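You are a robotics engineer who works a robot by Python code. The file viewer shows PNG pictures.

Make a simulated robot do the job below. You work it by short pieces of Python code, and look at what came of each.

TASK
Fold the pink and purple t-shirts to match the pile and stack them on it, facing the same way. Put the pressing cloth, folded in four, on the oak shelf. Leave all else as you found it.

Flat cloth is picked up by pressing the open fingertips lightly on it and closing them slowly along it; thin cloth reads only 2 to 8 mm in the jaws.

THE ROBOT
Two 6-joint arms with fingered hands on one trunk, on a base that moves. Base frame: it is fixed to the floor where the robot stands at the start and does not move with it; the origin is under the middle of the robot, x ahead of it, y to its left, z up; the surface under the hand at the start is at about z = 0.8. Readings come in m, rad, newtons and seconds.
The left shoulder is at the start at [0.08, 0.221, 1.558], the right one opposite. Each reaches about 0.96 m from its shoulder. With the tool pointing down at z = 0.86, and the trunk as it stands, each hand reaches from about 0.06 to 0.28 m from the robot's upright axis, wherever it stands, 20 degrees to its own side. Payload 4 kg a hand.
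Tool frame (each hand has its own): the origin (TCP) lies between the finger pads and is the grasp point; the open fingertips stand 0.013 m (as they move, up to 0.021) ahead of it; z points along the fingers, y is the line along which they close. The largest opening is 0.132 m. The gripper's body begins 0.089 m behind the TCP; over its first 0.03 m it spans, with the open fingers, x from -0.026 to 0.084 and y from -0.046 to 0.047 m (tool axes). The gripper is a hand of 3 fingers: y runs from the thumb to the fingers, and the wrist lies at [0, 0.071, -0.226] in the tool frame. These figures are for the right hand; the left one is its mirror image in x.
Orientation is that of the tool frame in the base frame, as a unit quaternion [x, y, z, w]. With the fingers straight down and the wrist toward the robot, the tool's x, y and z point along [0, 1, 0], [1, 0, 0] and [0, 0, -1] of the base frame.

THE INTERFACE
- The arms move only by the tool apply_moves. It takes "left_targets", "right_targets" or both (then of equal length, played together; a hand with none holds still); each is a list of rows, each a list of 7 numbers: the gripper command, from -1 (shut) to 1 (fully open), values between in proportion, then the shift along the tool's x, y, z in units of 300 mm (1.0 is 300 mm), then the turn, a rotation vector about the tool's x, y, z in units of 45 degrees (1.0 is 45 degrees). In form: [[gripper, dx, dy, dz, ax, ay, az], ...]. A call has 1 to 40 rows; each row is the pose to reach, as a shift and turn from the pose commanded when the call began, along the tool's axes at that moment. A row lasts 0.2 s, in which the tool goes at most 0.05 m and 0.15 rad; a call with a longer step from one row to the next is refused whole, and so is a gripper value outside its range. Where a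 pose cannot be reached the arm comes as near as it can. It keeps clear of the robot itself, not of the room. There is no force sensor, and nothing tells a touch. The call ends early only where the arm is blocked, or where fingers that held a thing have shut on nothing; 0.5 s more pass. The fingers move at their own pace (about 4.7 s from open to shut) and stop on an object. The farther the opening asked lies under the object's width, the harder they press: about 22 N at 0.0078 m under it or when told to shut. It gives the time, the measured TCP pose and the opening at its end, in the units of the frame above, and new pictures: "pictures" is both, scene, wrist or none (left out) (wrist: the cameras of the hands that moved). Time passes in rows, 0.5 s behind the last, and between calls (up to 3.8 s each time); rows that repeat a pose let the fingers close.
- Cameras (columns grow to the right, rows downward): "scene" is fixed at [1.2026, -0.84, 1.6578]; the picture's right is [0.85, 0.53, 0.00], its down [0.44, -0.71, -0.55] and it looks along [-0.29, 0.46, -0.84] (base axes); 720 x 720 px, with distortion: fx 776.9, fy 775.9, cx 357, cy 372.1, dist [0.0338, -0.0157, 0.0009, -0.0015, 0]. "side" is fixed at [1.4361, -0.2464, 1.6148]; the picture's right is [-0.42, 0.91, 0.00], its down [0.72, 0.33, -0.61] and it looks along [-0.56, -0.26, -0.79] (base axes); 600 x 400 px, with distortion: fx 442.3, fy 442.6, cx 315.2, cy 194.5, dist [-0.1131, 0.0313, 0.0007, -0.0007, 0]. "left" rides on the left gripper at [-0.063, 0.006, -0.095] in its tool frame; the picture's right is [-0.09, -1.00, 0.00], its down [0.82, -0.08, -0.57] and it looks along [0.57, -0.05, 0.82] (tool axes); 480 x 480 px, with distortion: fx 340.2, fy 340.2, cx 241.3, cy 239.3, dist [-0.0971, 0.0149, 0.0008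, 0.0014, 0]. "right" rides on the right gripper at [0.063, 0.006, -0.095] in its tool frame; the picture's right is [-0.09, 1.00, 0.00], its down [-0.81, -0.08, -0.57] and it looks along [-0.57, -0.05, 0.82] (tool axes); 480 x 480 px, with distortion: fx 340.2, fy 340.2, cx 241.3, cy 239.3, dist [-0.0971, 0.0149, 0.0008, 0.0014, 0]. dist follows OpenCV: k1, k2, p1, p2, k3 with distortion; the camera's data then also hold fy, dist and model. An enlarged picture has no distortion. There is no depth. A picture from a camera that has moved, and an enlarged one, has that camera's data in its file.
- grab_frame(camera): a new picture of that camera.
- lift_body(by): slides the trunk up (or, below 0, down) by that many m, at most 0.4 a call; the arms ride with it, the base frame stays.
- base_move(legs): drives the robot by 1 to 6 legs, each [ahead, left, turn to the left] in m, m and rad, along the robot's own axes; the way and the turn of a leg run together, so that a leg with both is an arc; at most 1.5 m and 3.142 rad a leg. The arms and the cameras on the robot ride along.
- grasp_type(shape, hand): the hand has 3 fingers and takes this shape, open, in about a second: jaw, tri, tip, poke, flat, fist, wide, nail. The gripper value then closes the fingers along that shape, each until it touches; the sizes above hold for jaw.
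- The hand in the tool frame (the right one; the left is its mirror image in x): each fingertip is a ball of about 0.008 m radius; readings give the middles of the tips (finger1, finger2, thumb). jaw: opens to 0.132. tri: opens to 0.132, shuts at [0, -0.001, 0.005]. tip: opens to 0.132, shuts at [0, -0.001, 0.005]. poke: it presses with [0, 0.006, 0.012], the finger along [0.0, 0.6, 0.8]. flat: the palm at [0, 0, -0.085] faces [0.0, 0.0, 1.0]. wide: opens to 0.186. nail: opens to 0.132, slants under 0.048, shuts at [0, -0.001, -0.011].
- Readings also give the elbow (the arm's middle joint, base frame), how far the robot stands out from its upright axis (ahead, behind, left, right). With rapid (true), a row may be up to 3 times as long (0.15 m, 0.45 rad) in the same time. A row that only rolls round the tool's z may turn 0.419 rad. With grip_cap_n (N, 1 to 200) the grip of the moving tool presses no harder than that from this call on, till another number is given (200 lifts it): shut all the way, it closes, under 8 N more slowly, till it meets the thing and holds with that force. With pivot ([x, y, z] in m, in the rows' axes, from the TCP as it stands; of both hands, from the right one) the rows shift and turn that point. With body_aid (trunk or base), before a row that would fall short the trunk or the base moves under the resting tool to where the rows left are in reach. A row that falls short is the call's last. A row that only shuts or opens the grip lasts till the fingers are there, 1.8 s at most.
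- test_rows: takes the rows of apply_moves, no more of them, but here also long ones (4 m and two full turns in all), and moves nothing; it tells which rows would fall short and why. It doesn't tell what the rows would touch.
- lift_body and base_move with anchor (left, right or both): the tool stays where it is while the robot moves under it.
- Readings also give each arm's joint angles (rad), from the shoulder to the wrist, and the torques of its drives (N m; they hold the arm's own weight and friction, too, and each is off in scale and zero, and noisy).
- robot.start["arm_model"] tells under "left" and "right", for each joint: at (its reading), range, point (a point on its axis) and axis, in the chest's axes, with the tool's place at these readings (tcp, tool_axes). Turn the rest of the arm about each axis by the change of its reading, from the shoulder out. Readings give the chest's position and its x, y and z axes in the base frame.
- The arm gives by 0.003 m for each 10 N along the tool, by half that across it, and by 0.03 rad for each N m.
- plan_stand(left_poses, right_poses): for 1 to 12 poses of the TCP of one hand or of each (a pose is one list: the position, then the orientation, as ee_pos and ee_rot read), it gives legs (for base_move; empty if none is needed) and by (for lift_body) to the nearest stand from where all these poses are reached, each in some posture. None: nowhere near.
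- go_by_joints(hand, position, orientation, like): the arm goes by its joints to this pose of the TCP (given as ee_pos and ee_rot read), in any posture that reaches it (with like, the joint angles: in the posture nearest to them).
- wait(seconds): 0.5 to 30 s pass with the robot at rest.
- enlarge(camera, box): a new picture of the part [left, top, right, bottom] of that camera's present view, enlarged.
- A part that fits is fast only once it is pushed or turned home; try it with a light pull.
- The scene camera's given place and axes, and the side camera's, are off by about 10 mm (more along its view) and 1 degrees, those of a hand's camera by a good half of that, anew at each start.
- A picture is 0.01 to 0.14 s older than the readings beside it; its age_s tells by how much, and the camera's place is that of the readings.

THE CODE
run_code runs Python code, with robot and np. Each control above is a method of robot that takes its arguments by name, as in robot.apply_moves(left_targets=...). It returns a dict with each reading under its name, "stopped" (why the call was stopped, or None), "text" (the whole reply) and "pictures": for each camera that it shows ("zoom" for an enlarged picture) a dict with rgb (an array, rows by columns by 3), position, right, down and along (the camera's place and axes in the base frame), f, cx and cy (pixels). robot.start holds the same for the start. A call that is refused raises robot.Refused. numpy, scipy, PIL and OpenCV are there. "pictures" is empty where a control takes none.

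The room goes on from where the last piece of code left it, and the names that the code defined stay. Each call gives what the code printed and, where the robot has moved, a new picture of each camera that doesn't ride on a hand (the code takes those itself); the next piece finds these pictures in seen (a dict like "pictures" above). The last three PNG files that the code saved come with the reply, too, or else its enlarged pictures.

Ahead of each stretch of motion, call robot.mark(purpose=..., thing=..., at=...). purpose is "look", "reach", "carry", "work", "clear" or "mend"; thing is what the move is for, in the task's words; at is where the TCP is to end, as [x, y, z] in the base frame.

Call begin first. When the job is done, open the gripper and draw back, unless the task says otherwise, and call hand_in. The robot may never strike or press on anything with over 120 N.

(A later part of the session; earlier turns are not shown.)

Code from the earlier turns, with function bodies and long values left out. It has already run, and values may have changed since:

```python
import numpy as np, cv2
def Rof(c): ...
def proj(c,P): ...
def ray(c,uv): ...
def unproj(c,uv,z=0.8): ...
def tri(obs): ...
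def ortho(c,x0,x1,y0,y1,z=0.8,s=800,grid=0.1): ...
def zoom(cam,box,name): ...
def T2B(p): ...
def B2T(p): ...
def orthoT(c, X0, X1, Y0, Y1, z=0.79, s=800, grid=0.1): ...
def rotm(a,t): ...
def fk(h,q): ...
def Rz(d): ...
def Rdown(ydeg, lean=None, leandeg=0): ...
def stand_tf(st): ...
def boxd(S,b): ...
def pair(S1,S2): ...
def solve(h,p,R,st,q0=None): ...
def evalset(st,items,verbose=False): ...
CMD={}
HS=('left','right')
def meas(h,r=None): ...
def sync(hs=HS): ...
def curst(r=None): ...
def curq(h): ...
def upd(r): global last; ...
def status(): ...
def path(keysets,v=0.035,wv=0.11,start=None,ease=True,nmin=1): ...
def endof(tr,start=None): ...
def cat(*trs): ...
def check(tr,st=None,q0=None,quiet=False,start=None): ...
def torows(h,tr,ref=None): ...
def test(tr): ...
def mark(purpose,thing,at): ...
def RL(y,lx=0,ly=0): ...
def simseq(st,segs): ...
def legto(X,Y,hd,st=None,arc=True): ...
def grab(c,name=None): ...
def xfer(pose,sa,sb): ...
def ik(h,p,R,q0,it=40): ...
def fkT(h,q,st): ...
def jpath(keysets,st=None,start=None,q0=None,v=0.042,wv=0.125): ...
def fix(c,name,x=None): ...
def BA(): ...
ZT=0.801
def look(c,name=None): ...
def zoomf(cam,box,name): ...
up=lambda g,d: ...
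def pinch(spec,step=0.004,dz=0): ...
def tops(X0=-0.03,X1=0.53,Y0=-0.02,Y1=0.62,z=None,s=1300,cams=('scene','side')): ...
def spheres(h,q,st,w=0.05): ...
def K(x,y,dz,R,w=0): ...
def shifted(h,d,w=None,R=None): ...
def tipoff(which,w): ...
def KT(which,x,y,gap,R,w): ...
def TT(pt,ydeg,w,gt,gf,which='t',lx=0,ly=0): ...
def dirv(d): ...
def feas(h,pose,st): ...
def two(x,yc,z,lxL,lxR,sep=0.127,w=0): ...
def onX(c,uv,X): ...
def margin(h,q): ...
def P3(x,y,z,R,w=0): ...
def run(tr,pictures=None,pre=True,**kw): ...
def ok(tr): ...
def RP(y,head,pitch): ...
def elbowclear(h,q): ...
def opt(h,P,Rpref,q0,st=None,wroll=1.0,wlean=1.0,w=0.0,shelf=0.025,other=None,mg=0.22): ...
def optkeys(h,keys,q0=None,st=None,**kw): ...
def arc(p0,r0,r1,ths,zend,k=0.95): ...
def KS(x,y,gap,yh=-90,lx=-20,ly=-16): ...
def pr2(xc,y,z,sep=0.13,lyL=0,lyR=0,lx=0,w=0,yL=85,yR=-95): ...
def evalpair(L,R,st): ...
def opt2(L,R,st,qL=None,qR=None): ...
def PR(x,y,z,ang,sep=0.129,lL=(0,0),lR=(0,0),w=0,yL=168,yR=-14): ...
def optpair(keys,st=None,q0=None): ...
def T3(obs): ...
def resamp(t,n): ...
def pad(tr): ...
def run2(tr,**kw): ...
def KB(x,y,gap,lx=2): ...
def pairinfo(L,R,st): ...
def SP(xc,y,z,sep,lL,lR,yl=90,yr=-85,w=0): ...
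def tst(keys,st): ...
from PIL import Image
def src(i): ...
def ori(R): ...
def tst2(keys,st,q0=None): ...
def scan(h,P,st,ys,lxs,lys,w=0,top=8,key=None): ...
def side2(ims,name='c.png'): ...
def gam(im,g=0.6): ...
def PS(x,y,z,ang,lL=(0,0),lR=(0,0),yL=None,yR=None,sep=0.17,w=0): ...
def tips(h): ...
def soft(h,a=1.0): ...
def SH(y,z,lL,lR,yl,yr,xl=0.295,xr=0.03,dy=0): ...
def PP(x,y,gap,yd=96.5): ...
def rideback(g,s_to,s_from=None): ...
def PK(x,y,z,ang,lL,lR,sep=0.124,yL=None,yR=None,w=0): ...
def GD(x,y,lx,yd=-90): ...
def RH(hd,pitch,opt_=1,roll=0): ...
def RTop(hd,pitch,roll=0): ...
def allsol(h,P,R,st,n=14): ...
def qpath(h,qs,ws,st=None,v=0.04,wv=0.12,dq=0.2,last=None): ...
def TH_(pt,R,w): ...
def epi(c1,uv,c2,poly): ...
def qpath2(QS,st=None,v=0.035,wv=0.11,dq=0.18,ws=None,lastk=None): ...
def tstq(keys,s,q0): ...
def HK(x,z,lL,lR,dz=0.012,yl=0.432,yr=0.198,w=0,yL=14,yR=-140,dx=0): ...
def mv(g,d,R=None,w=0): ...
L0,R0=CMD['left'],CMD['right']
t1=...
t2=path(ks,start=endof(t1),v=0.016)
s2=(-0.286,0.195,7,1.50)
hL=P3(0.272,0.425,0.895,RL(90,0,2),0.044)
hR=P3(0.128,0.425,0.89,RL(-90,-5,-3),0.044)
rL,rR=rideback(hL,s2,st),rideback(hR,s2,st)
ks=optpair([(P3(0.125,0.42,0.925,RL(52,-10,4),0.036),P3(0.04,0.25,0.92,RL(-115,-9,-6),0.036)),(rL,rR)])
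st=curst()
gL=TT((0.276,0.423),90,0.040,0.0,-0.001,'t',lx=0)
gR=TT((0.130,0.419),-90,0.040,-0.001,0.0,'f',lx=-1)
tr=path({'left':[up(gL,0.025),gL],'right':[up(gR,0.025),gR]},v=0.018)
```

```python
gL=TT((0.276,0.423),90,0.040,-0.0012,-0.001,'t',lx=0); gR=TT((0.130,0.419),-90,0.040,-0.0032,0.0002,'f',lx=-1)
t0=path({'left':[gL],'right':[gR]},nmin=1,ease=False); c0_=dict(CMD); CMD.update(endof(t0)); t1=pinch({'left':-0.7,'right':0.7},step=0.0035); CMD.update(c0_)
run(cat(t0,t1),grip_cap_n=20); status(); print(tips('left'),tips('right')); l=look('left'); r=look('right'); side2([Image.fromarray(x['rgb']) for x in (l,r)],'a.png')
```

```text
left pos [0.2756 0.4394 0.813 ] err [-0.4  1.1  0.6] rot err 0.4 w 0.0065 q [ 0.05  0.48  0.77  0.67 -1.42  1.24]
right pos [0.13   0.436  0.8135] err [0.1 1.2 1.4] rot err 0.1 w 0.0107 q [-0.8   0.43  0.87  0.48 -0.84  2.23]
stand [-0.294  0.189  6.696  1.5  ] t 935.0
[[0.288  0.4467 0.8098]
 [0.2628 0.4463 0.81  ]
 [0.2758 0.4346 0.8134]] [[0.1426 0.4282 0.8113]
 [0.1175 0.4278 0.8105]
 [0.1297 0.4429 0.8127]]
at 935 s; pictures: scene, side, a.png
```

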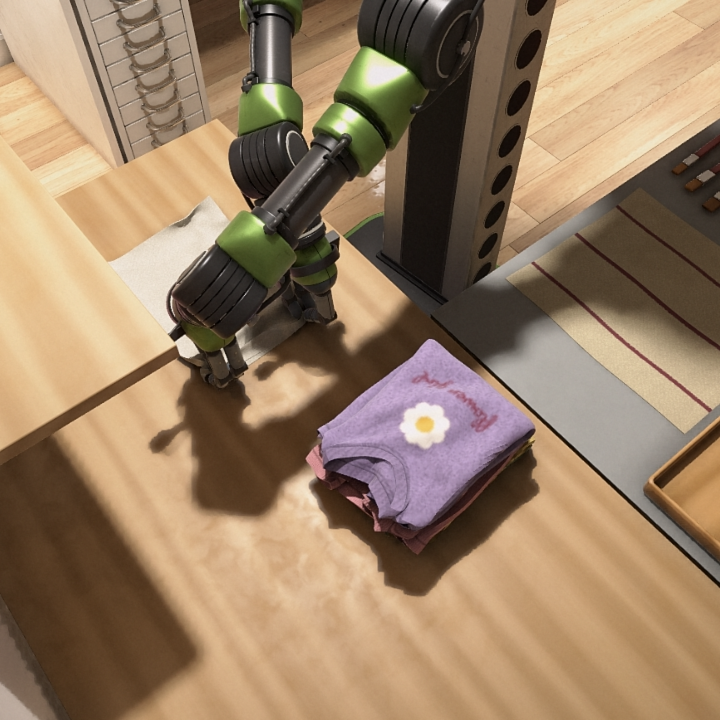

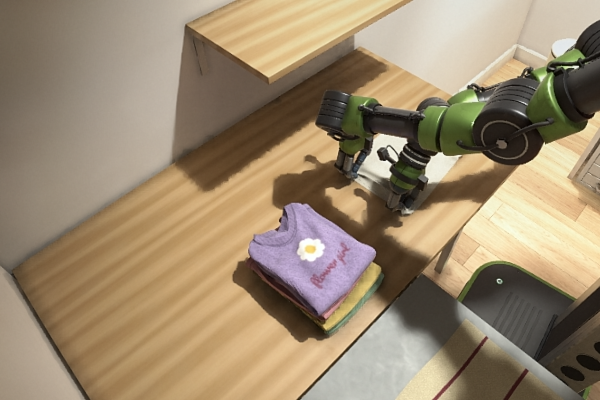

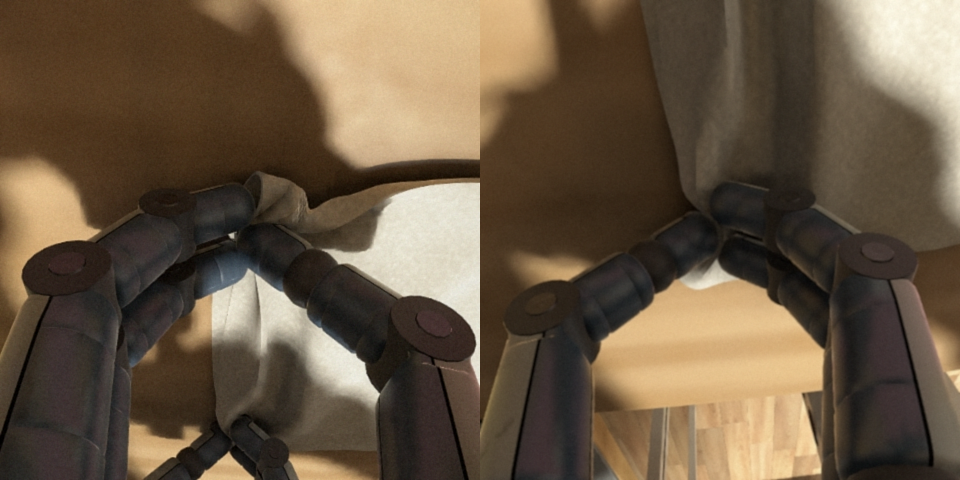

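```python
zl=zoomf('left',[170,150,330,310],'a.png'); zr=zoomf('right',[150,150,310,310],'b.png'); side2([gam(Image.fromarray(x['rgb']),0.55) for x in (zl,zr)],'a.png'); za=zoomf('scene',[180,290,350,410],'b.png'); gam(Image.fromarray(za['rgb']),0.7).save('b.png')
```

```text
at 935 s; pictures: a.png, b.png
```

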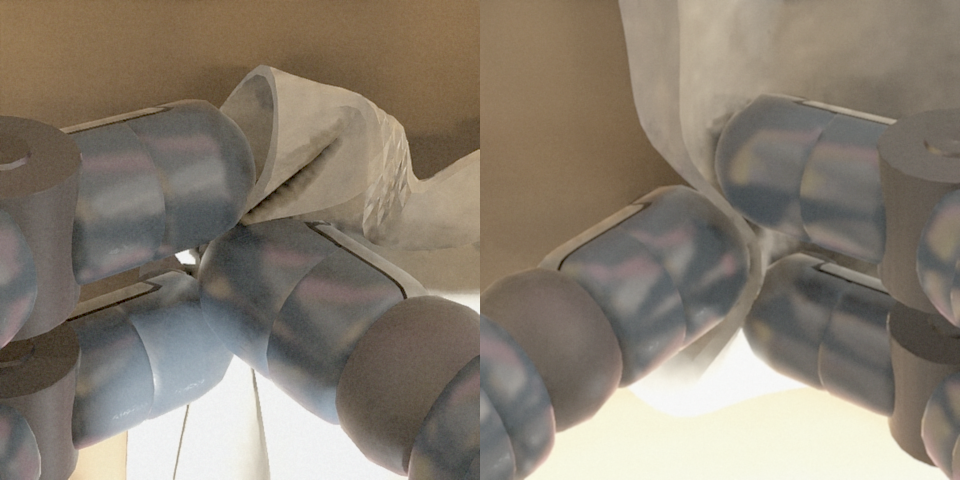

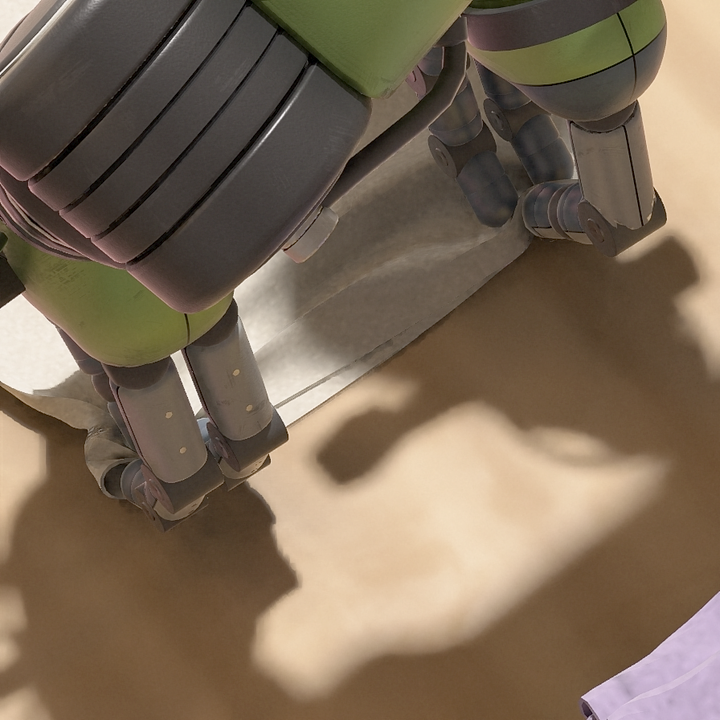

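```python
tr=path({h:[mv(CMD[h],(0,-0.012,0.05))] for h in HS},v=0.012)
if ok(tr):
    mark('carry','pressing cloth',(0.40,0.50,1.14)); run(tr); status(); l=look('left'); r=look('right'); side2([gam(Image.fromarray(x['rgb']),0.7) for x in (l,r)],'a.png'); za=zoomf('scene',[160,240,350,420],'b.png'); gam(Image.fromarray(za['rgb']),0.7).save('b.png'); zb=zoomf('side',[310,130,450,230],'c.png')
```

```text
n 7 err 0.000(6,right) shelf 0.035(6,left) pair -0.001(6,) wall 0.260(5,left) table 0.024(0,right) lim 0.458(6,l4) dq 0.064(2,left)
at 935 s; pictures: scene, side
```

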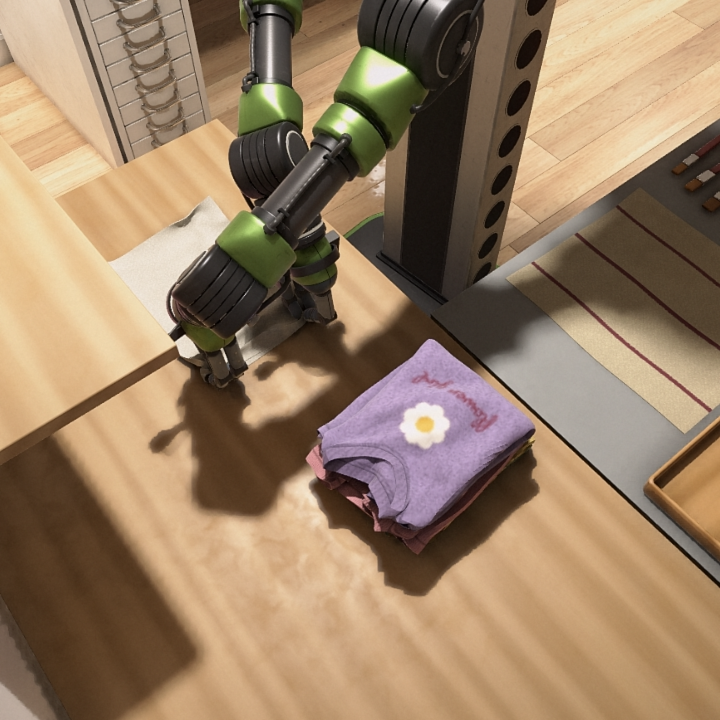

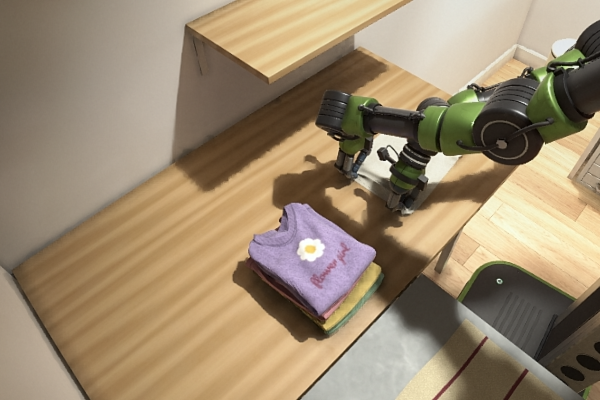

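```python
mark('carry','pressing cloth',(0.40,0.50,1.14)); upd(robot.lift_body(by=0.082)); sync()
for h in HS: CMD[h]=(*CMD[h][:2],0)
status(); l=look('left'); r=look('right'); side2([gam(Image.fromarray(x['rgb']),0.7) for x in (l,r)],'a.png'); za=zoomf('scene',[140,210,350,420],'b.png'); gam(Image.fromarray(za['rgb']),0.7).save('b.png'); zb=zoomf('side',[310,110,470,230],'c.png')
```

```text
left pos [0.2761 0.4391 0.8934] err [0. 0. 0.] rot err 0.0 w 0.0063 q [ 0.05  0.48  0.77  0.67 -1.43  1.24]
right pos [0.1304 0.4352 0.8927] err [0. 0. 0.] rot err 0.0 w 0.0101 q [-0.79  0.43  0.87  0.48 -0.84  2.23]
stand [-0.294  0.189  6.696  1.58 ] t 936.7
at 937 s; pictures: scene, side, a.png, b.png, c.png
```

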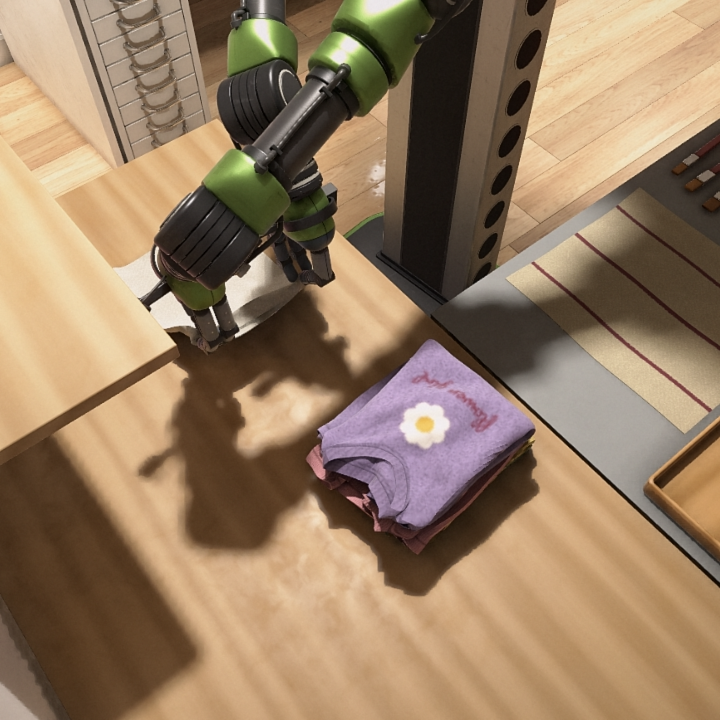

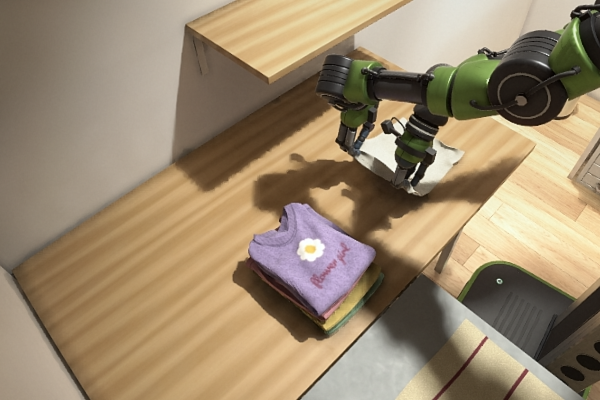

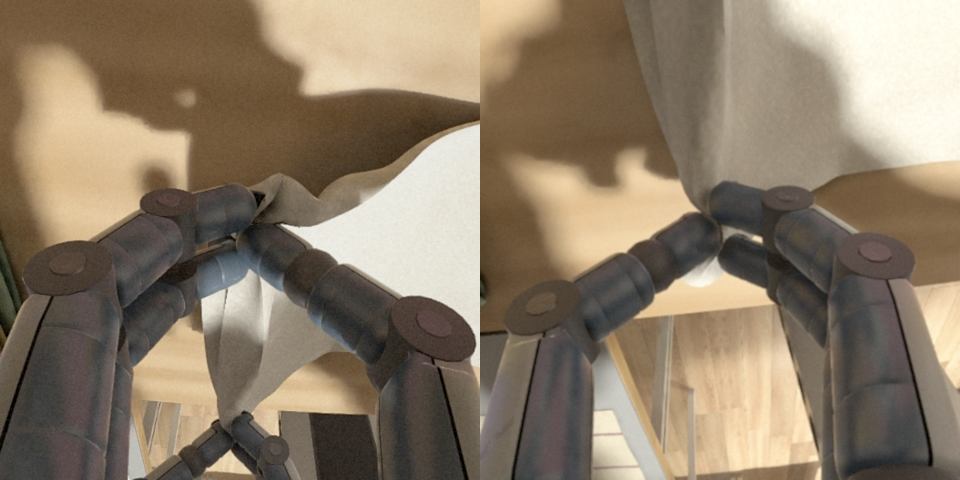

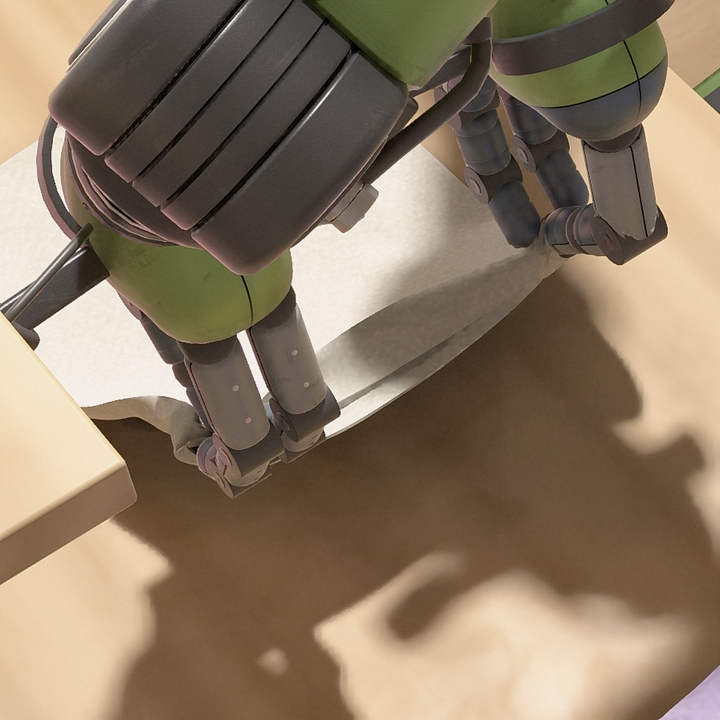

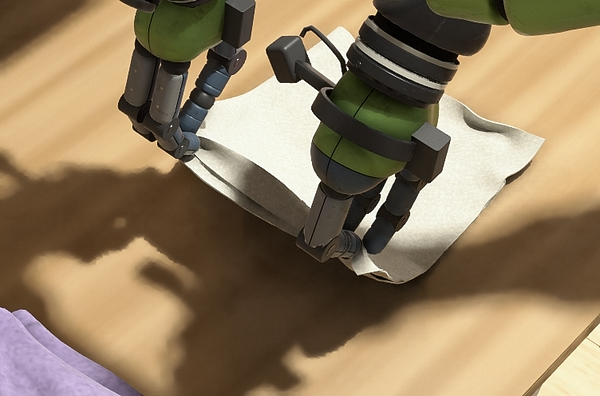

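```python
sp=0.143
keys=[SP(0.205,0.39,0.96,sp,(-7,0),(-12,-4),90,-90),SP(0.21,0.35,1.05,sp,(-18,0),(-22,-6),90,-88),SP(0.215,0.35,1.14,sp,(-26,0),(-30,-8),90,-86),SP(0.225,0.37,1.28,sp,(-34,0),(-40,-12),90,-84),SP(0.25,0.39,1.40,sp,(-42,0),(-48,-16),90,-82),SP(0.36,0.44,1.425,sp,(-38,0),(-46,-20),90,-78),SP(0.468,0.50,1.415,sp,(-33,0),(-42,-25),90,-75)]
tstq(keys,curst(),(curq('left'),curq('right')))
```

```text
[0.28 0.39 0.96] (90, -7, 0) (-90, -15, -5)  [-0.   0.3  1.2  0.7 -1.5  1.4] [-0.8  0.1  1.5  0.4 -0.8  2.2] p24 w272
   [0.28 0.35 1.05] (90, -18, 0) (-87, -26, -10)  [-0.1  0.2  1.6  0.7 -1.5  1.5] [-0.7 -0.1  1.9  0.4 -0.9  2.1] p24 w289
   [0.29 0.35 1.14] (90, -26, 0) (-78, -33, -22)  [-0.1  0.2  1.9  0.7 -1.6  1.6] [-0.7 -0.1  2.1  0.5 -1.   1.9] p24 w301
   [0.3  0.37 1.28] (90, -34, 1) (-86, -27, -39)  [-0.1  0.3  2.1  0.8 -1.8  1.7] [-0.5  0.   2.2  0.8 -1.1  2.2] p24 w308
   [0.32 0.39 1.4 ] (92, -46, 1) (-82, -38, -52)  [-0.   0.5  2.2  0.8 -1.8  1.8] [-0.5  0.2  2.3  0.8 -1.   2.3] p19 w289
   [0.43 0.44 1.42] (90, -40, 2) (-71, -28, -50)  [ 0.1  0.8  1.7  0.9 -1.8  1.6] [-0.4  0.6  1.8  1.1 -1.2  2.1] p24 w179
   [0.54 0.5  1.42] (90, -33, 0) (-63, -43, -40)  [ 0.1  1.2  0.9  0.8 -1.7  1.4] [-0.5  0.8  1.4  0.8 -1.2  1.6] p24 w63
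at 937 s; pictures: none, as the robot has not moved
```

```python
keys=[SP(0.205,0.39,0.96,sp,(-7,3),(-13,-6),90,-90),SP(0.21,0.35,1.05,sp,(-17,6),(-23,-13),90,-87),SP(0.213,0.35,1.13,sp,(-25,8),(-28,-22),90,-85)]
ks=optpair(keys); print([ori(k[1]) for h in ks for k in ks[h]]); tr=path(ks,v=0.026)
if ok(tr):
    run(tr); status(); l=look('left'); r=look('right'); side2([gam(Image.fromarray(x['rgb']),0.7) for x in (l,r)],'c.png'); a=zoomf('scene',[40,40,340,340],'a.png'); b=zoomf('side',[320,20,540,200],'b.png')
```

```text
dev ['0/1', '0/0', '0/0'] [-0.04  0.18  1.8   0.86 -1.59  1.53] [-0.63 -0.12  2.05  0.62 -0.96  1.94]
[(90, -7, 3), (89, -17, 6), (88, -25, 9), (-89, -14, -6), (-85, -23, -14), (-80, -29, -24)]
n 13 err 0.000(0,left) shelf 0.016(5,left) pair 0.015(0,) wall 0.260(0,left) table 0.107(0,right) lim 0.421(12,l4) dq 0.184(2,right)
left pos [0.2829 0.3491 1.1309] err [-1.6 -0.9  0.9] rot err 0.2 w 0.0063 q [-0.05  0.17  1.83  0.86 -1.59  1.54]
right pos [0.141  0.349  1.1302] err [-0.5 -1.   0.2] rot err 0.1 w 0.0084 q [-0.64 -0.13  2.07  0.61 -0.96  1.94]
stand [-0.294  0.189  6.638  1.581] t 939.9
at 941 s; pictures: scene, side, c.png, a.png, b.png
```

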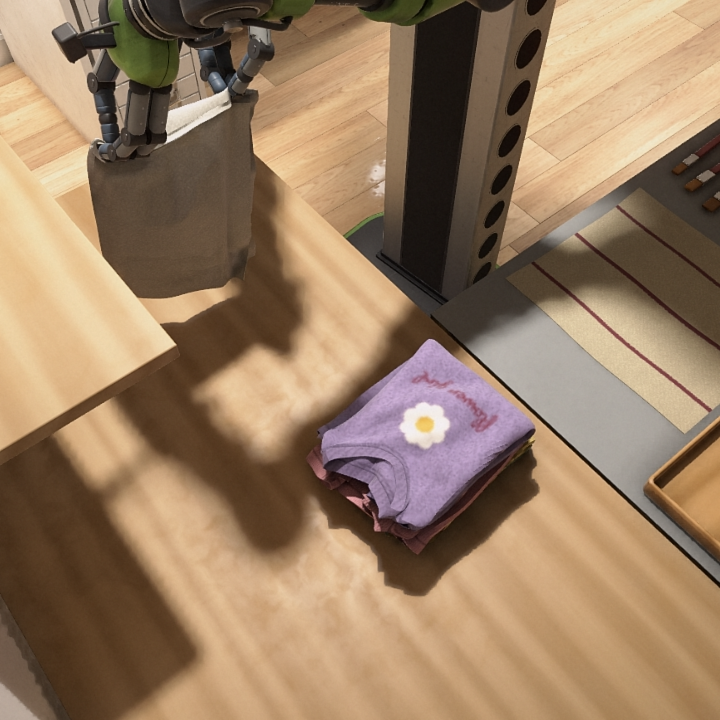

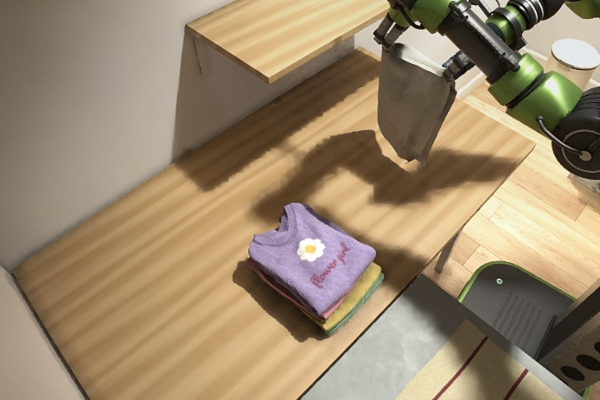

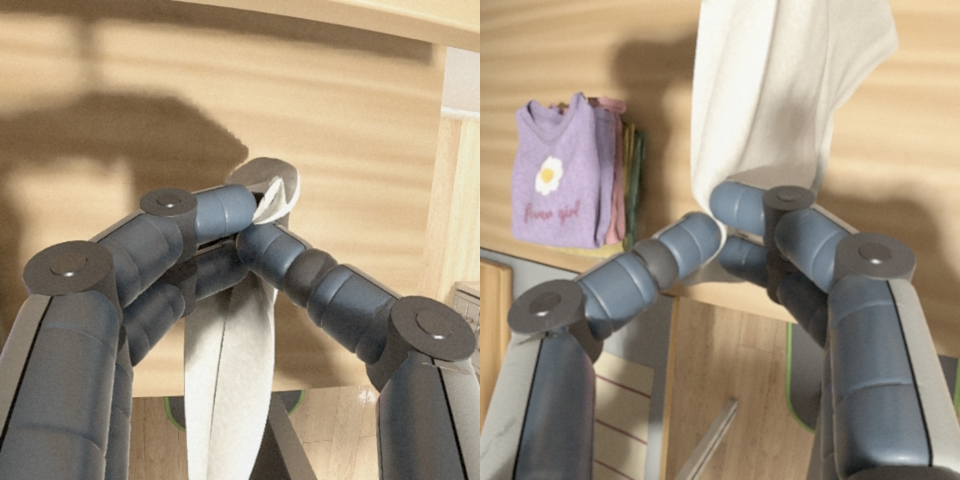

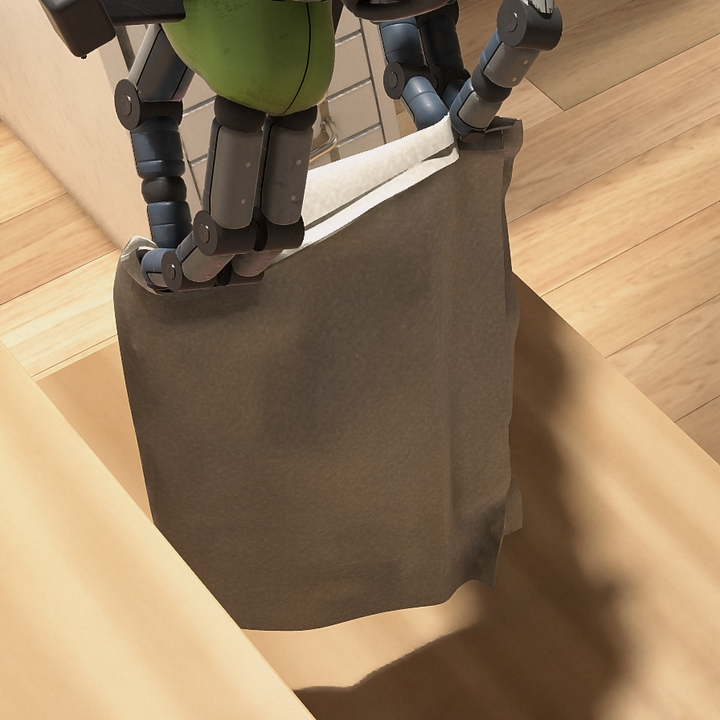

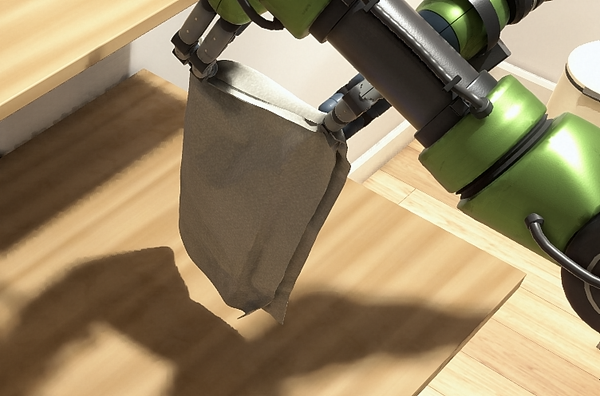

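```python
print('A',T3([(a,(494,585)),(b,(240,317))]),'D',T3([(a,(521,528)),(b,(283,324))]))
xc=0.485
keys=[SP(0.225,0.37,1.28,sp,(-34,10),(-36,-32),90,-84),SP(0.25,0.40,1.40,sp,(-43,10),(-42,-42),90,-80),SP(0.36,0.49,1.435,sp,(-40,8),(-40,-45),90,-74),SP(0.46,0.61,1.425,sp,(-37,2),(-48,-48),90,-66),SP(xc,0.64,1.36,sp,(-38,-2),(-52,-48),90,-66)]
ks=optpair(keys); print([ori(k[1]) for h in ks for k in ks[h]]); t1=path(ks,v=0.03); print(ok(t1)); q,_=check(t1,quiet=True)
k2=optpair([SP(xc,0.55,1.345,sp,(-34,0),(-45,-38),90,-70),SP(xc,0.44,1.305,sp,(-30,0),(-39,-25),90,-77),SP(xc,0.345,1.262,sp,(-28,0),(-36,-14),90,-82)],q0=q); print([ori(k[1]) for h in k2 for k in k2[h]])
t2=path(k2,start=endof(t1),v=0.024); check(t2,q0=q)
```

```text
A ([0.1787, 0.3673, 0.8551], [0.0053, 0.0053]) D ([0.1407, 0.3383, 0.8499], [0.0055, 0.0055])
dev ['0/0', '0/6', '1/12', '0/0', '0/0'] [ 0.29  1.35  0.35  0.86 -1.45  0.92] [-0.64  0.95  0.78  1.27 -0.68  0.8 ]
[(87, -34, 11), (87, -44, 13), (88, -41, 10), (89, -37, 2), (91, -38, -2), (-74, -40, -37), (-62, -48, -55), (-50, -47, -62), (-53, -60, -60), (-54, -65, -63)]
n 24 err 0.000(21,left) shelf 0.064(0,left) pair 0.022(12,) wall 0.055(23,left) table 0.325(0,right) lim 0.199(11,l4) dq 0.180(19,left)
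True
dev ['0/0', '0/0', '0/0'] [-0.12  1.08  0.66  0.72 -1.33  1.37] [-0.35  0.56  1.55  0.64 -1.27  1.73]
[(90, -34, 0), (90, -30, 0), (90, -28, 0), (-61, -52, -47), (-71, -41, -30), (-79, -37, -16)]
n 16 err 0.000(15,left) shelf 0.120(15,right) pair 0.027(15,) wall 0.036(15,left) table 0.418(15,right) lim 0.356(0,l2) dq 0.138(2,right)
at 942 s; pictures: scene, side
```

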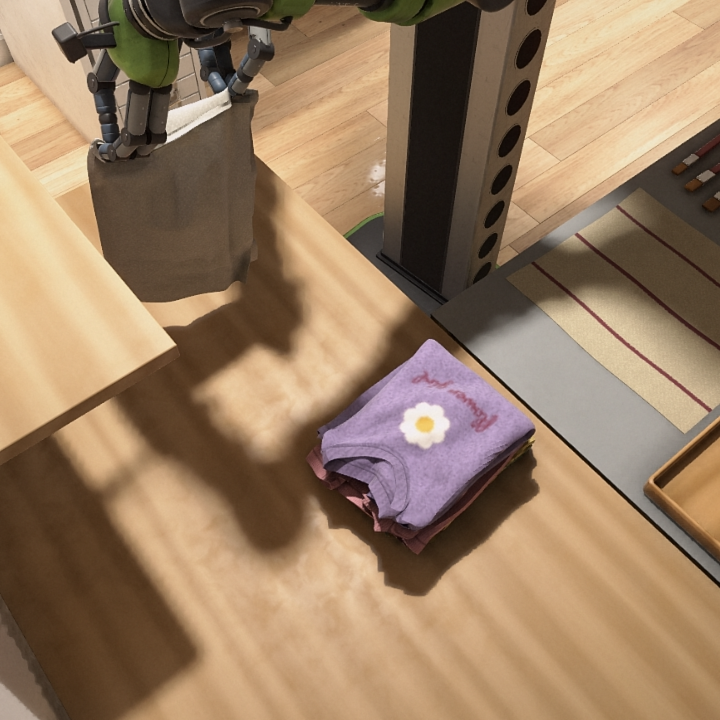

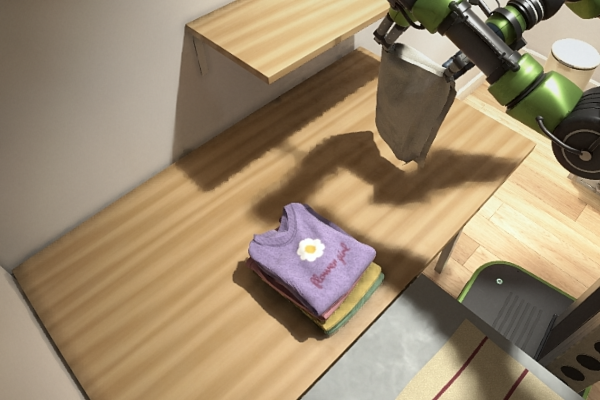

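```python
keys=[SP(0.222,0.37,1.28,sp,(-34,10),(-36,-32),90,-84),SP(0.25,0.41,1.41,sp,(-44,14),(-42,-42),90,-82),SP(0.36,0.50,1.44,sp,(-40,12),(-40,-42),90,-78),SP(0.46,0.615,1.43,sp,(-37,4),(-42,-40),90,-74),SP(xc,0.645,1.37,sp,(-38,-2),(-45,-40),90,-74)]
ks=optpair(keys); print([ori(k[1]) for k in ks['right']]); t1=path(ks,v=0.03)
if ok(t1):
    run(t1); status(); l=look('left'); r=look('right'); side2([gam(Image.fromarray(x['rgb']),0.7) for x in (l,r)],'c.png')
```

```text
dev ['0/0', '0/0', '1/7', '0/0', '0/0'] [ 0.3   1.39  0.27  0.87 -1.44  0.9 ] [-0.66  1.03  0.75  1.05 -0.67  1.2 ]
[(-74, -40, -37), (-66, -50, -50), (-60, -46, -55), (-62, -49, -48), (-62, -53, -49)]
n 25 err 0.000(0,left) shelf 0.064(0,left) pair 0.023(18,) wall 0.055(24,left) table 0.325(0,right) lim 0.206(13,l4) dq 0.184(20,left)
left pos [0.5522 0.6454 1.3724] err [-4.3  0.4  2.4] rot err 0.5 w 0.0061 q [ 0.3   1.23  0.64  0.86 -1.56  1.04]
right pos [0.411  0.6446 1.3718] err [-2.5 -0.4  1.8] rot err 0.2 w 0.0042 q [-0.66  0.98  0.87  0.98 -0.7   1.29]
stand [-0.294  0.189  6.638  1.58 ] t 948.8
at 949 s; pictures: scene, side, c.png
```

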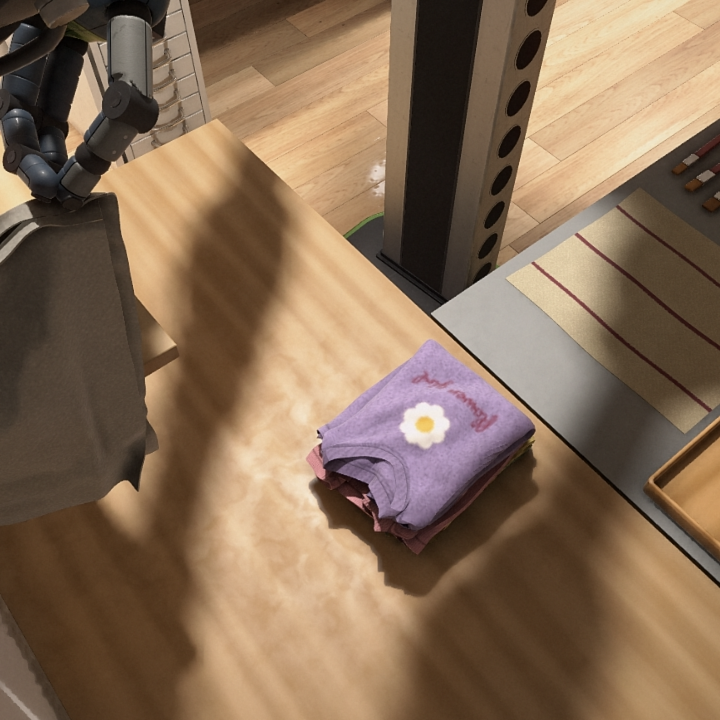

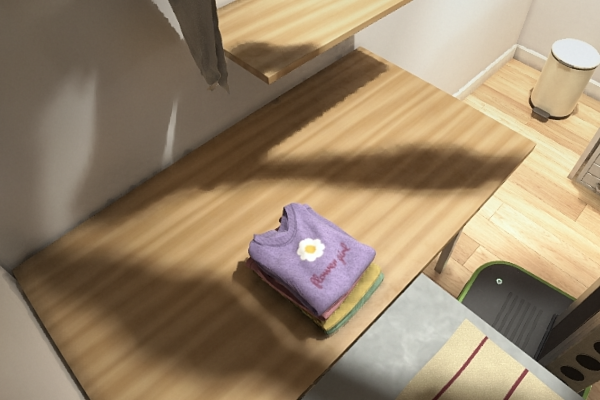

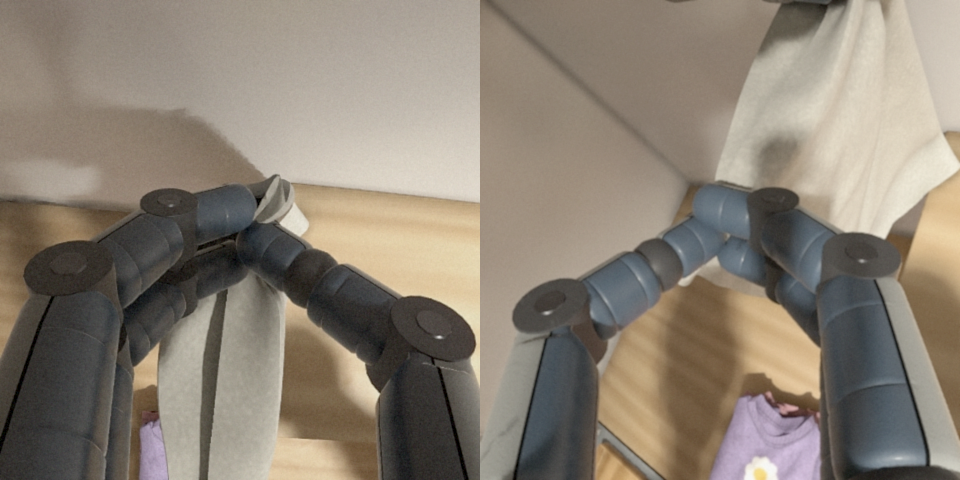

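```python
print(T3([(l,(309,229)),(r,(478,165))]))
k2=optpair([SP(xc-0.003,0.645,1.33,sp,(-43,-2),(-47,-41),90,-74),SP(xc-0.002,0.56,1.325,sp,(-35,0),(-43,-35),90,-76),SP(xc,0.45,1.298,sp,(-30,0),(-38,-23),90,-80),SP(xc,0.36,1.262,sp,(-28,0),(-35,-13),90,-84)]); print([ori(k[1]) for h in k2 for k in k2[h]])
t2=path(k2,v=0.024)
if ok(t2):
    mark('work','pressing cloth, second fold on the oak shelf',(0.413,0.49,1.145)); run(t2); status(); l=look('left'); r=look('right'); side2([gam(Image.fromarray(x['rgb']),0.8) for x in (l,r)],'c.png')
    a=zoomf('scene',[0,100,260,480],'a.png'); b=zoomf('side',[170,0,410,100],'b.png')
```

```text
([0.5837, 0.5775, 1.1573], [0.0015, 0.0015])
dev ['0/0', '0/0', '0/0', '0/0'] [-0.1   1.08  0.65  0.73 -1.34  1.35] [-0.38  0.59  1.51  0.6  -1.24  1.79]
[(91, -43, -2), (90, -35, 0), (90, -30, 0), (90, -28, 0), (-61, -55, -51), (-66, -48, -43), (-74, -40, -27), (-81, -36, -15)]
n 16 err 0.000(4,right) shelf 0.119(15,right) pair 0.025(15,) wall 0.036(15,left) table 0.424(15,right) lim 0.345(0,l2) dq 0.260(0,left)
left pos [0.5541 0.3608 1.2635] err [-2.4  0.8  1.5] rot err 0.4 w 0.0061 q [-0.1   1.02  0.8   0.72 -1.39  1.4 ]
right pos [0.4118 0.3593 1.2634] err [-1.7 -0.7  1.4] rot err 0.4 w 0.004 q [-0.39  0.56  1.57  0.59 -1.26  1.8 ]
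stand [-0.294  0.189  6.638  1.581] t 957.7
at 959 s; pictures: scene, side, c.png, a.png, b.png
```

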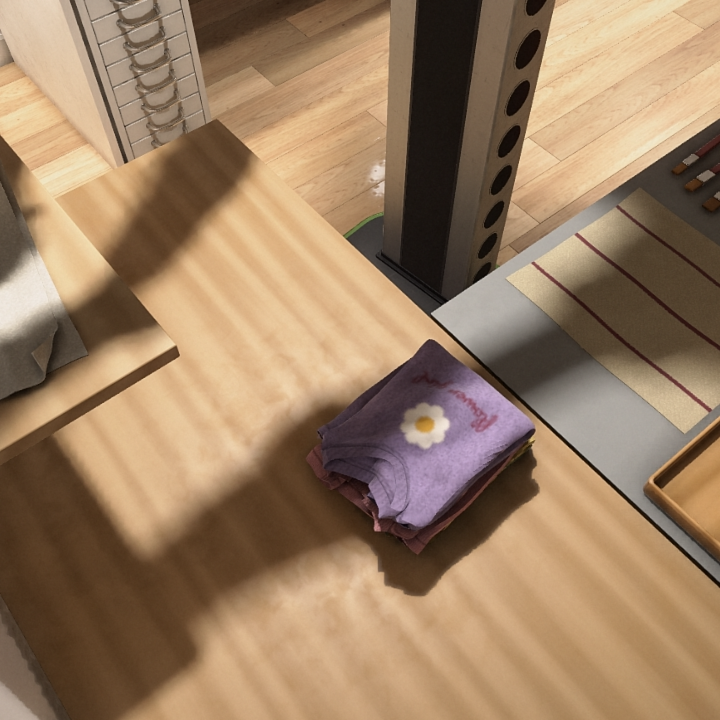

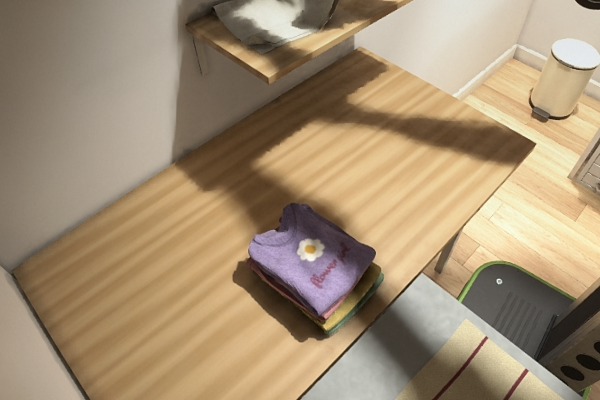

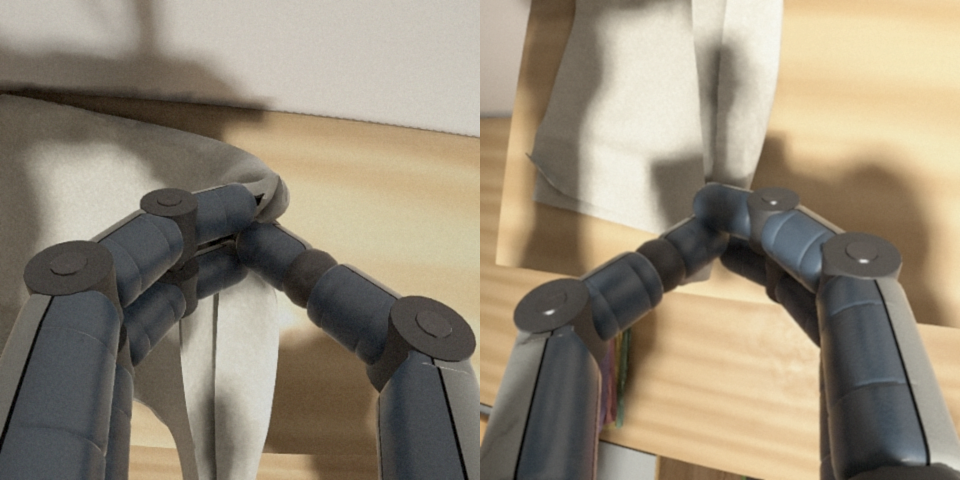

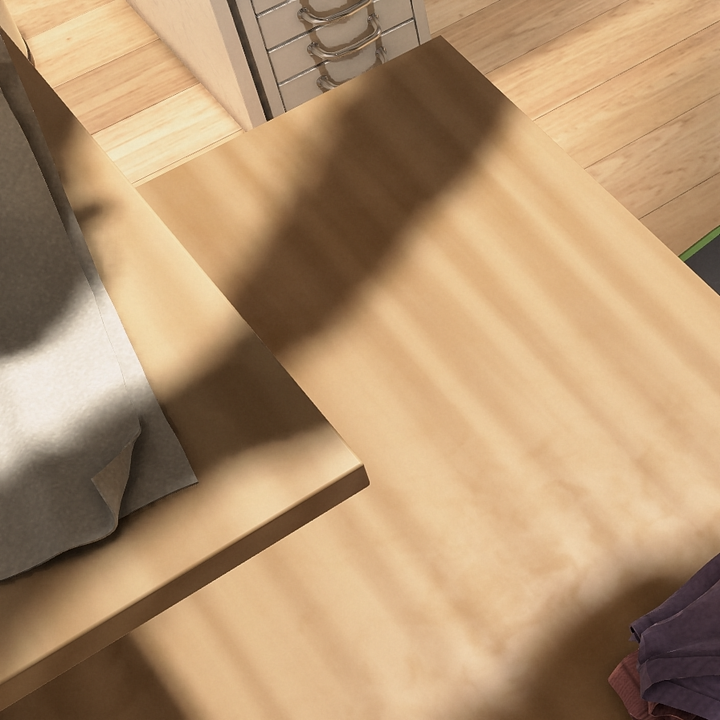

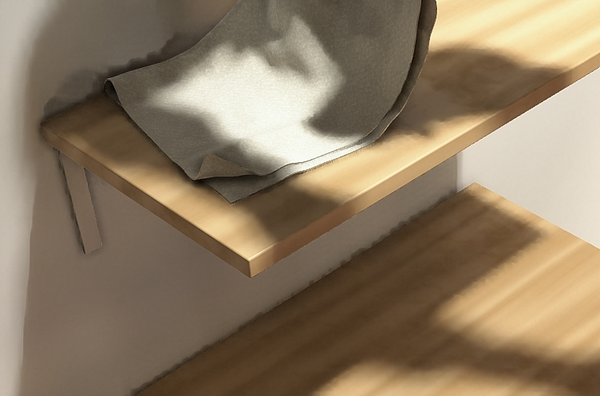

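```python
print('D',T3([(a,(197,483)),(b,(232,203))]),T3([(a,(197,483)),(r,(54,203))]),'shelf corner',T3([(a,(363,465)),(b,(250,262))]),'A tip',T3([(a,(92,478)),(b,(203,157))]),T3([(a,(92,478)),(r,(46,152))]))
print('far',B2T(unproj(b,np.array([[107,81],[120,102],[195,178],[380,137]]),1.128)).round(3),B2T(unproj(b,np.array([[107,81]]),1.14)).round(3),B2T(unproj(l,np.array([[3,95],[130,118],[210,137]]),1.135)).round(3))
print('wall line',B2T(unproj(l,np.array([[200,103],[470,135]]),1.125)).round(3))
side2([orthoT(x,0.34,0.66,0.28,0.62,1.128,1500,0.05) for x in (b,r)],'a.png')
```

```text
D ([0.4278, 0.558, 1.1273], [0.0002, 0.0002]) ([0.4284, 0.5597, 1.1291], [0.0003, 0.0003]) shelf corner ([0.3655, 0.5942, 1.1243], [0.0004, 0.0004]) A tip ([0.4637, 0.5512, 1.1516], [0.0029, 0.0029]) ([0.4659, 0.5503, 1.1557], [0.0023, 0.0023])
far [[0.647 0.515 1.128]
 [0.61  0.528 1.128]
 [0.474 0.557 1.128]
 [0.41  0.41  1.128]] [[0.627 0.526 1.14 ]] [[0.629 0.535 1.135]
 [0.619 0.442 1.135]
 [0.61  0.385 1.135]]
wall line [[0.636 0.395 1.125]
 [0.637 0.185 1.125]]
at 959 s; pictures: a.png
```

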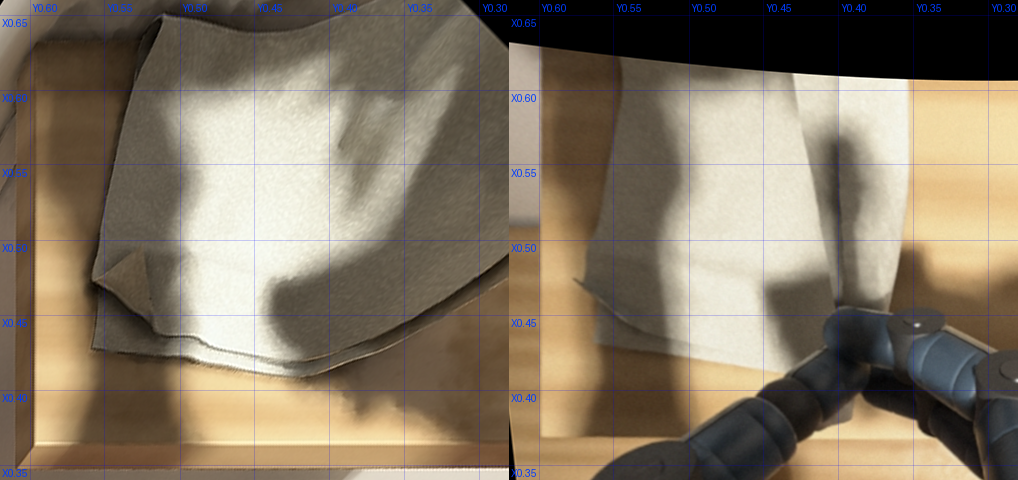

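```python
k2=optpair([(P3(0.551,0.285,1.256,RL(88,-28,0)),P3(0.411,0.262,1.256,RL(-88,-33,-6)))]); print([ori(k[1]) for h in k2 for k in k2[h]])
t2=path(k2,v=0.018)
if ok(t2):
    run(t2); status(); l=look('left'); r=look('right'); side2([gam(Image.fromarray(x['rgb']),0.8) for x in (l,r)],'c.png')
    b=zoomf('side',[190,0,410,100],'b.png'); side2([orthoT(x,0.34,0.66,0.24,0.58,1.128,1400,0.05) for x in (b,r,l)],'a.png')
```

```text
dev ['0/0'] [-0.21  1.08  0.65  0.69 -1.29  1.4 ] [-0.26  0.5   1.67  0.57 -1.39  1.82]
[(88, -28, 0), (-87, -34, -7)]
n 8 err 0.000(2,left) shelf 0.114(7,right) pair 0.025(2,) wall 0.036(0,left) table 0.406(7,right) lim 0.616(7,l2) dq 0.146(0,left)
left pos [0.5487 0.285  1.2575] err [-2.3 -0.   1.5] rot err 0.4 w 0.0061 q [-0.21  1.02  0.79  0.67 -1.34  1.45]
right pos [0.41   0.2608 1.2576] err [-1.  -1.2  1.6] rot err 0.2 w 0.004 q [-0.26  0.49  1.72  0.56 -1.41  1.83]
stand [-0.294  0.189  6.696  1.581] t 962.8
at 963 s; pictures: scene, side, c.png, b.png, a.png
```

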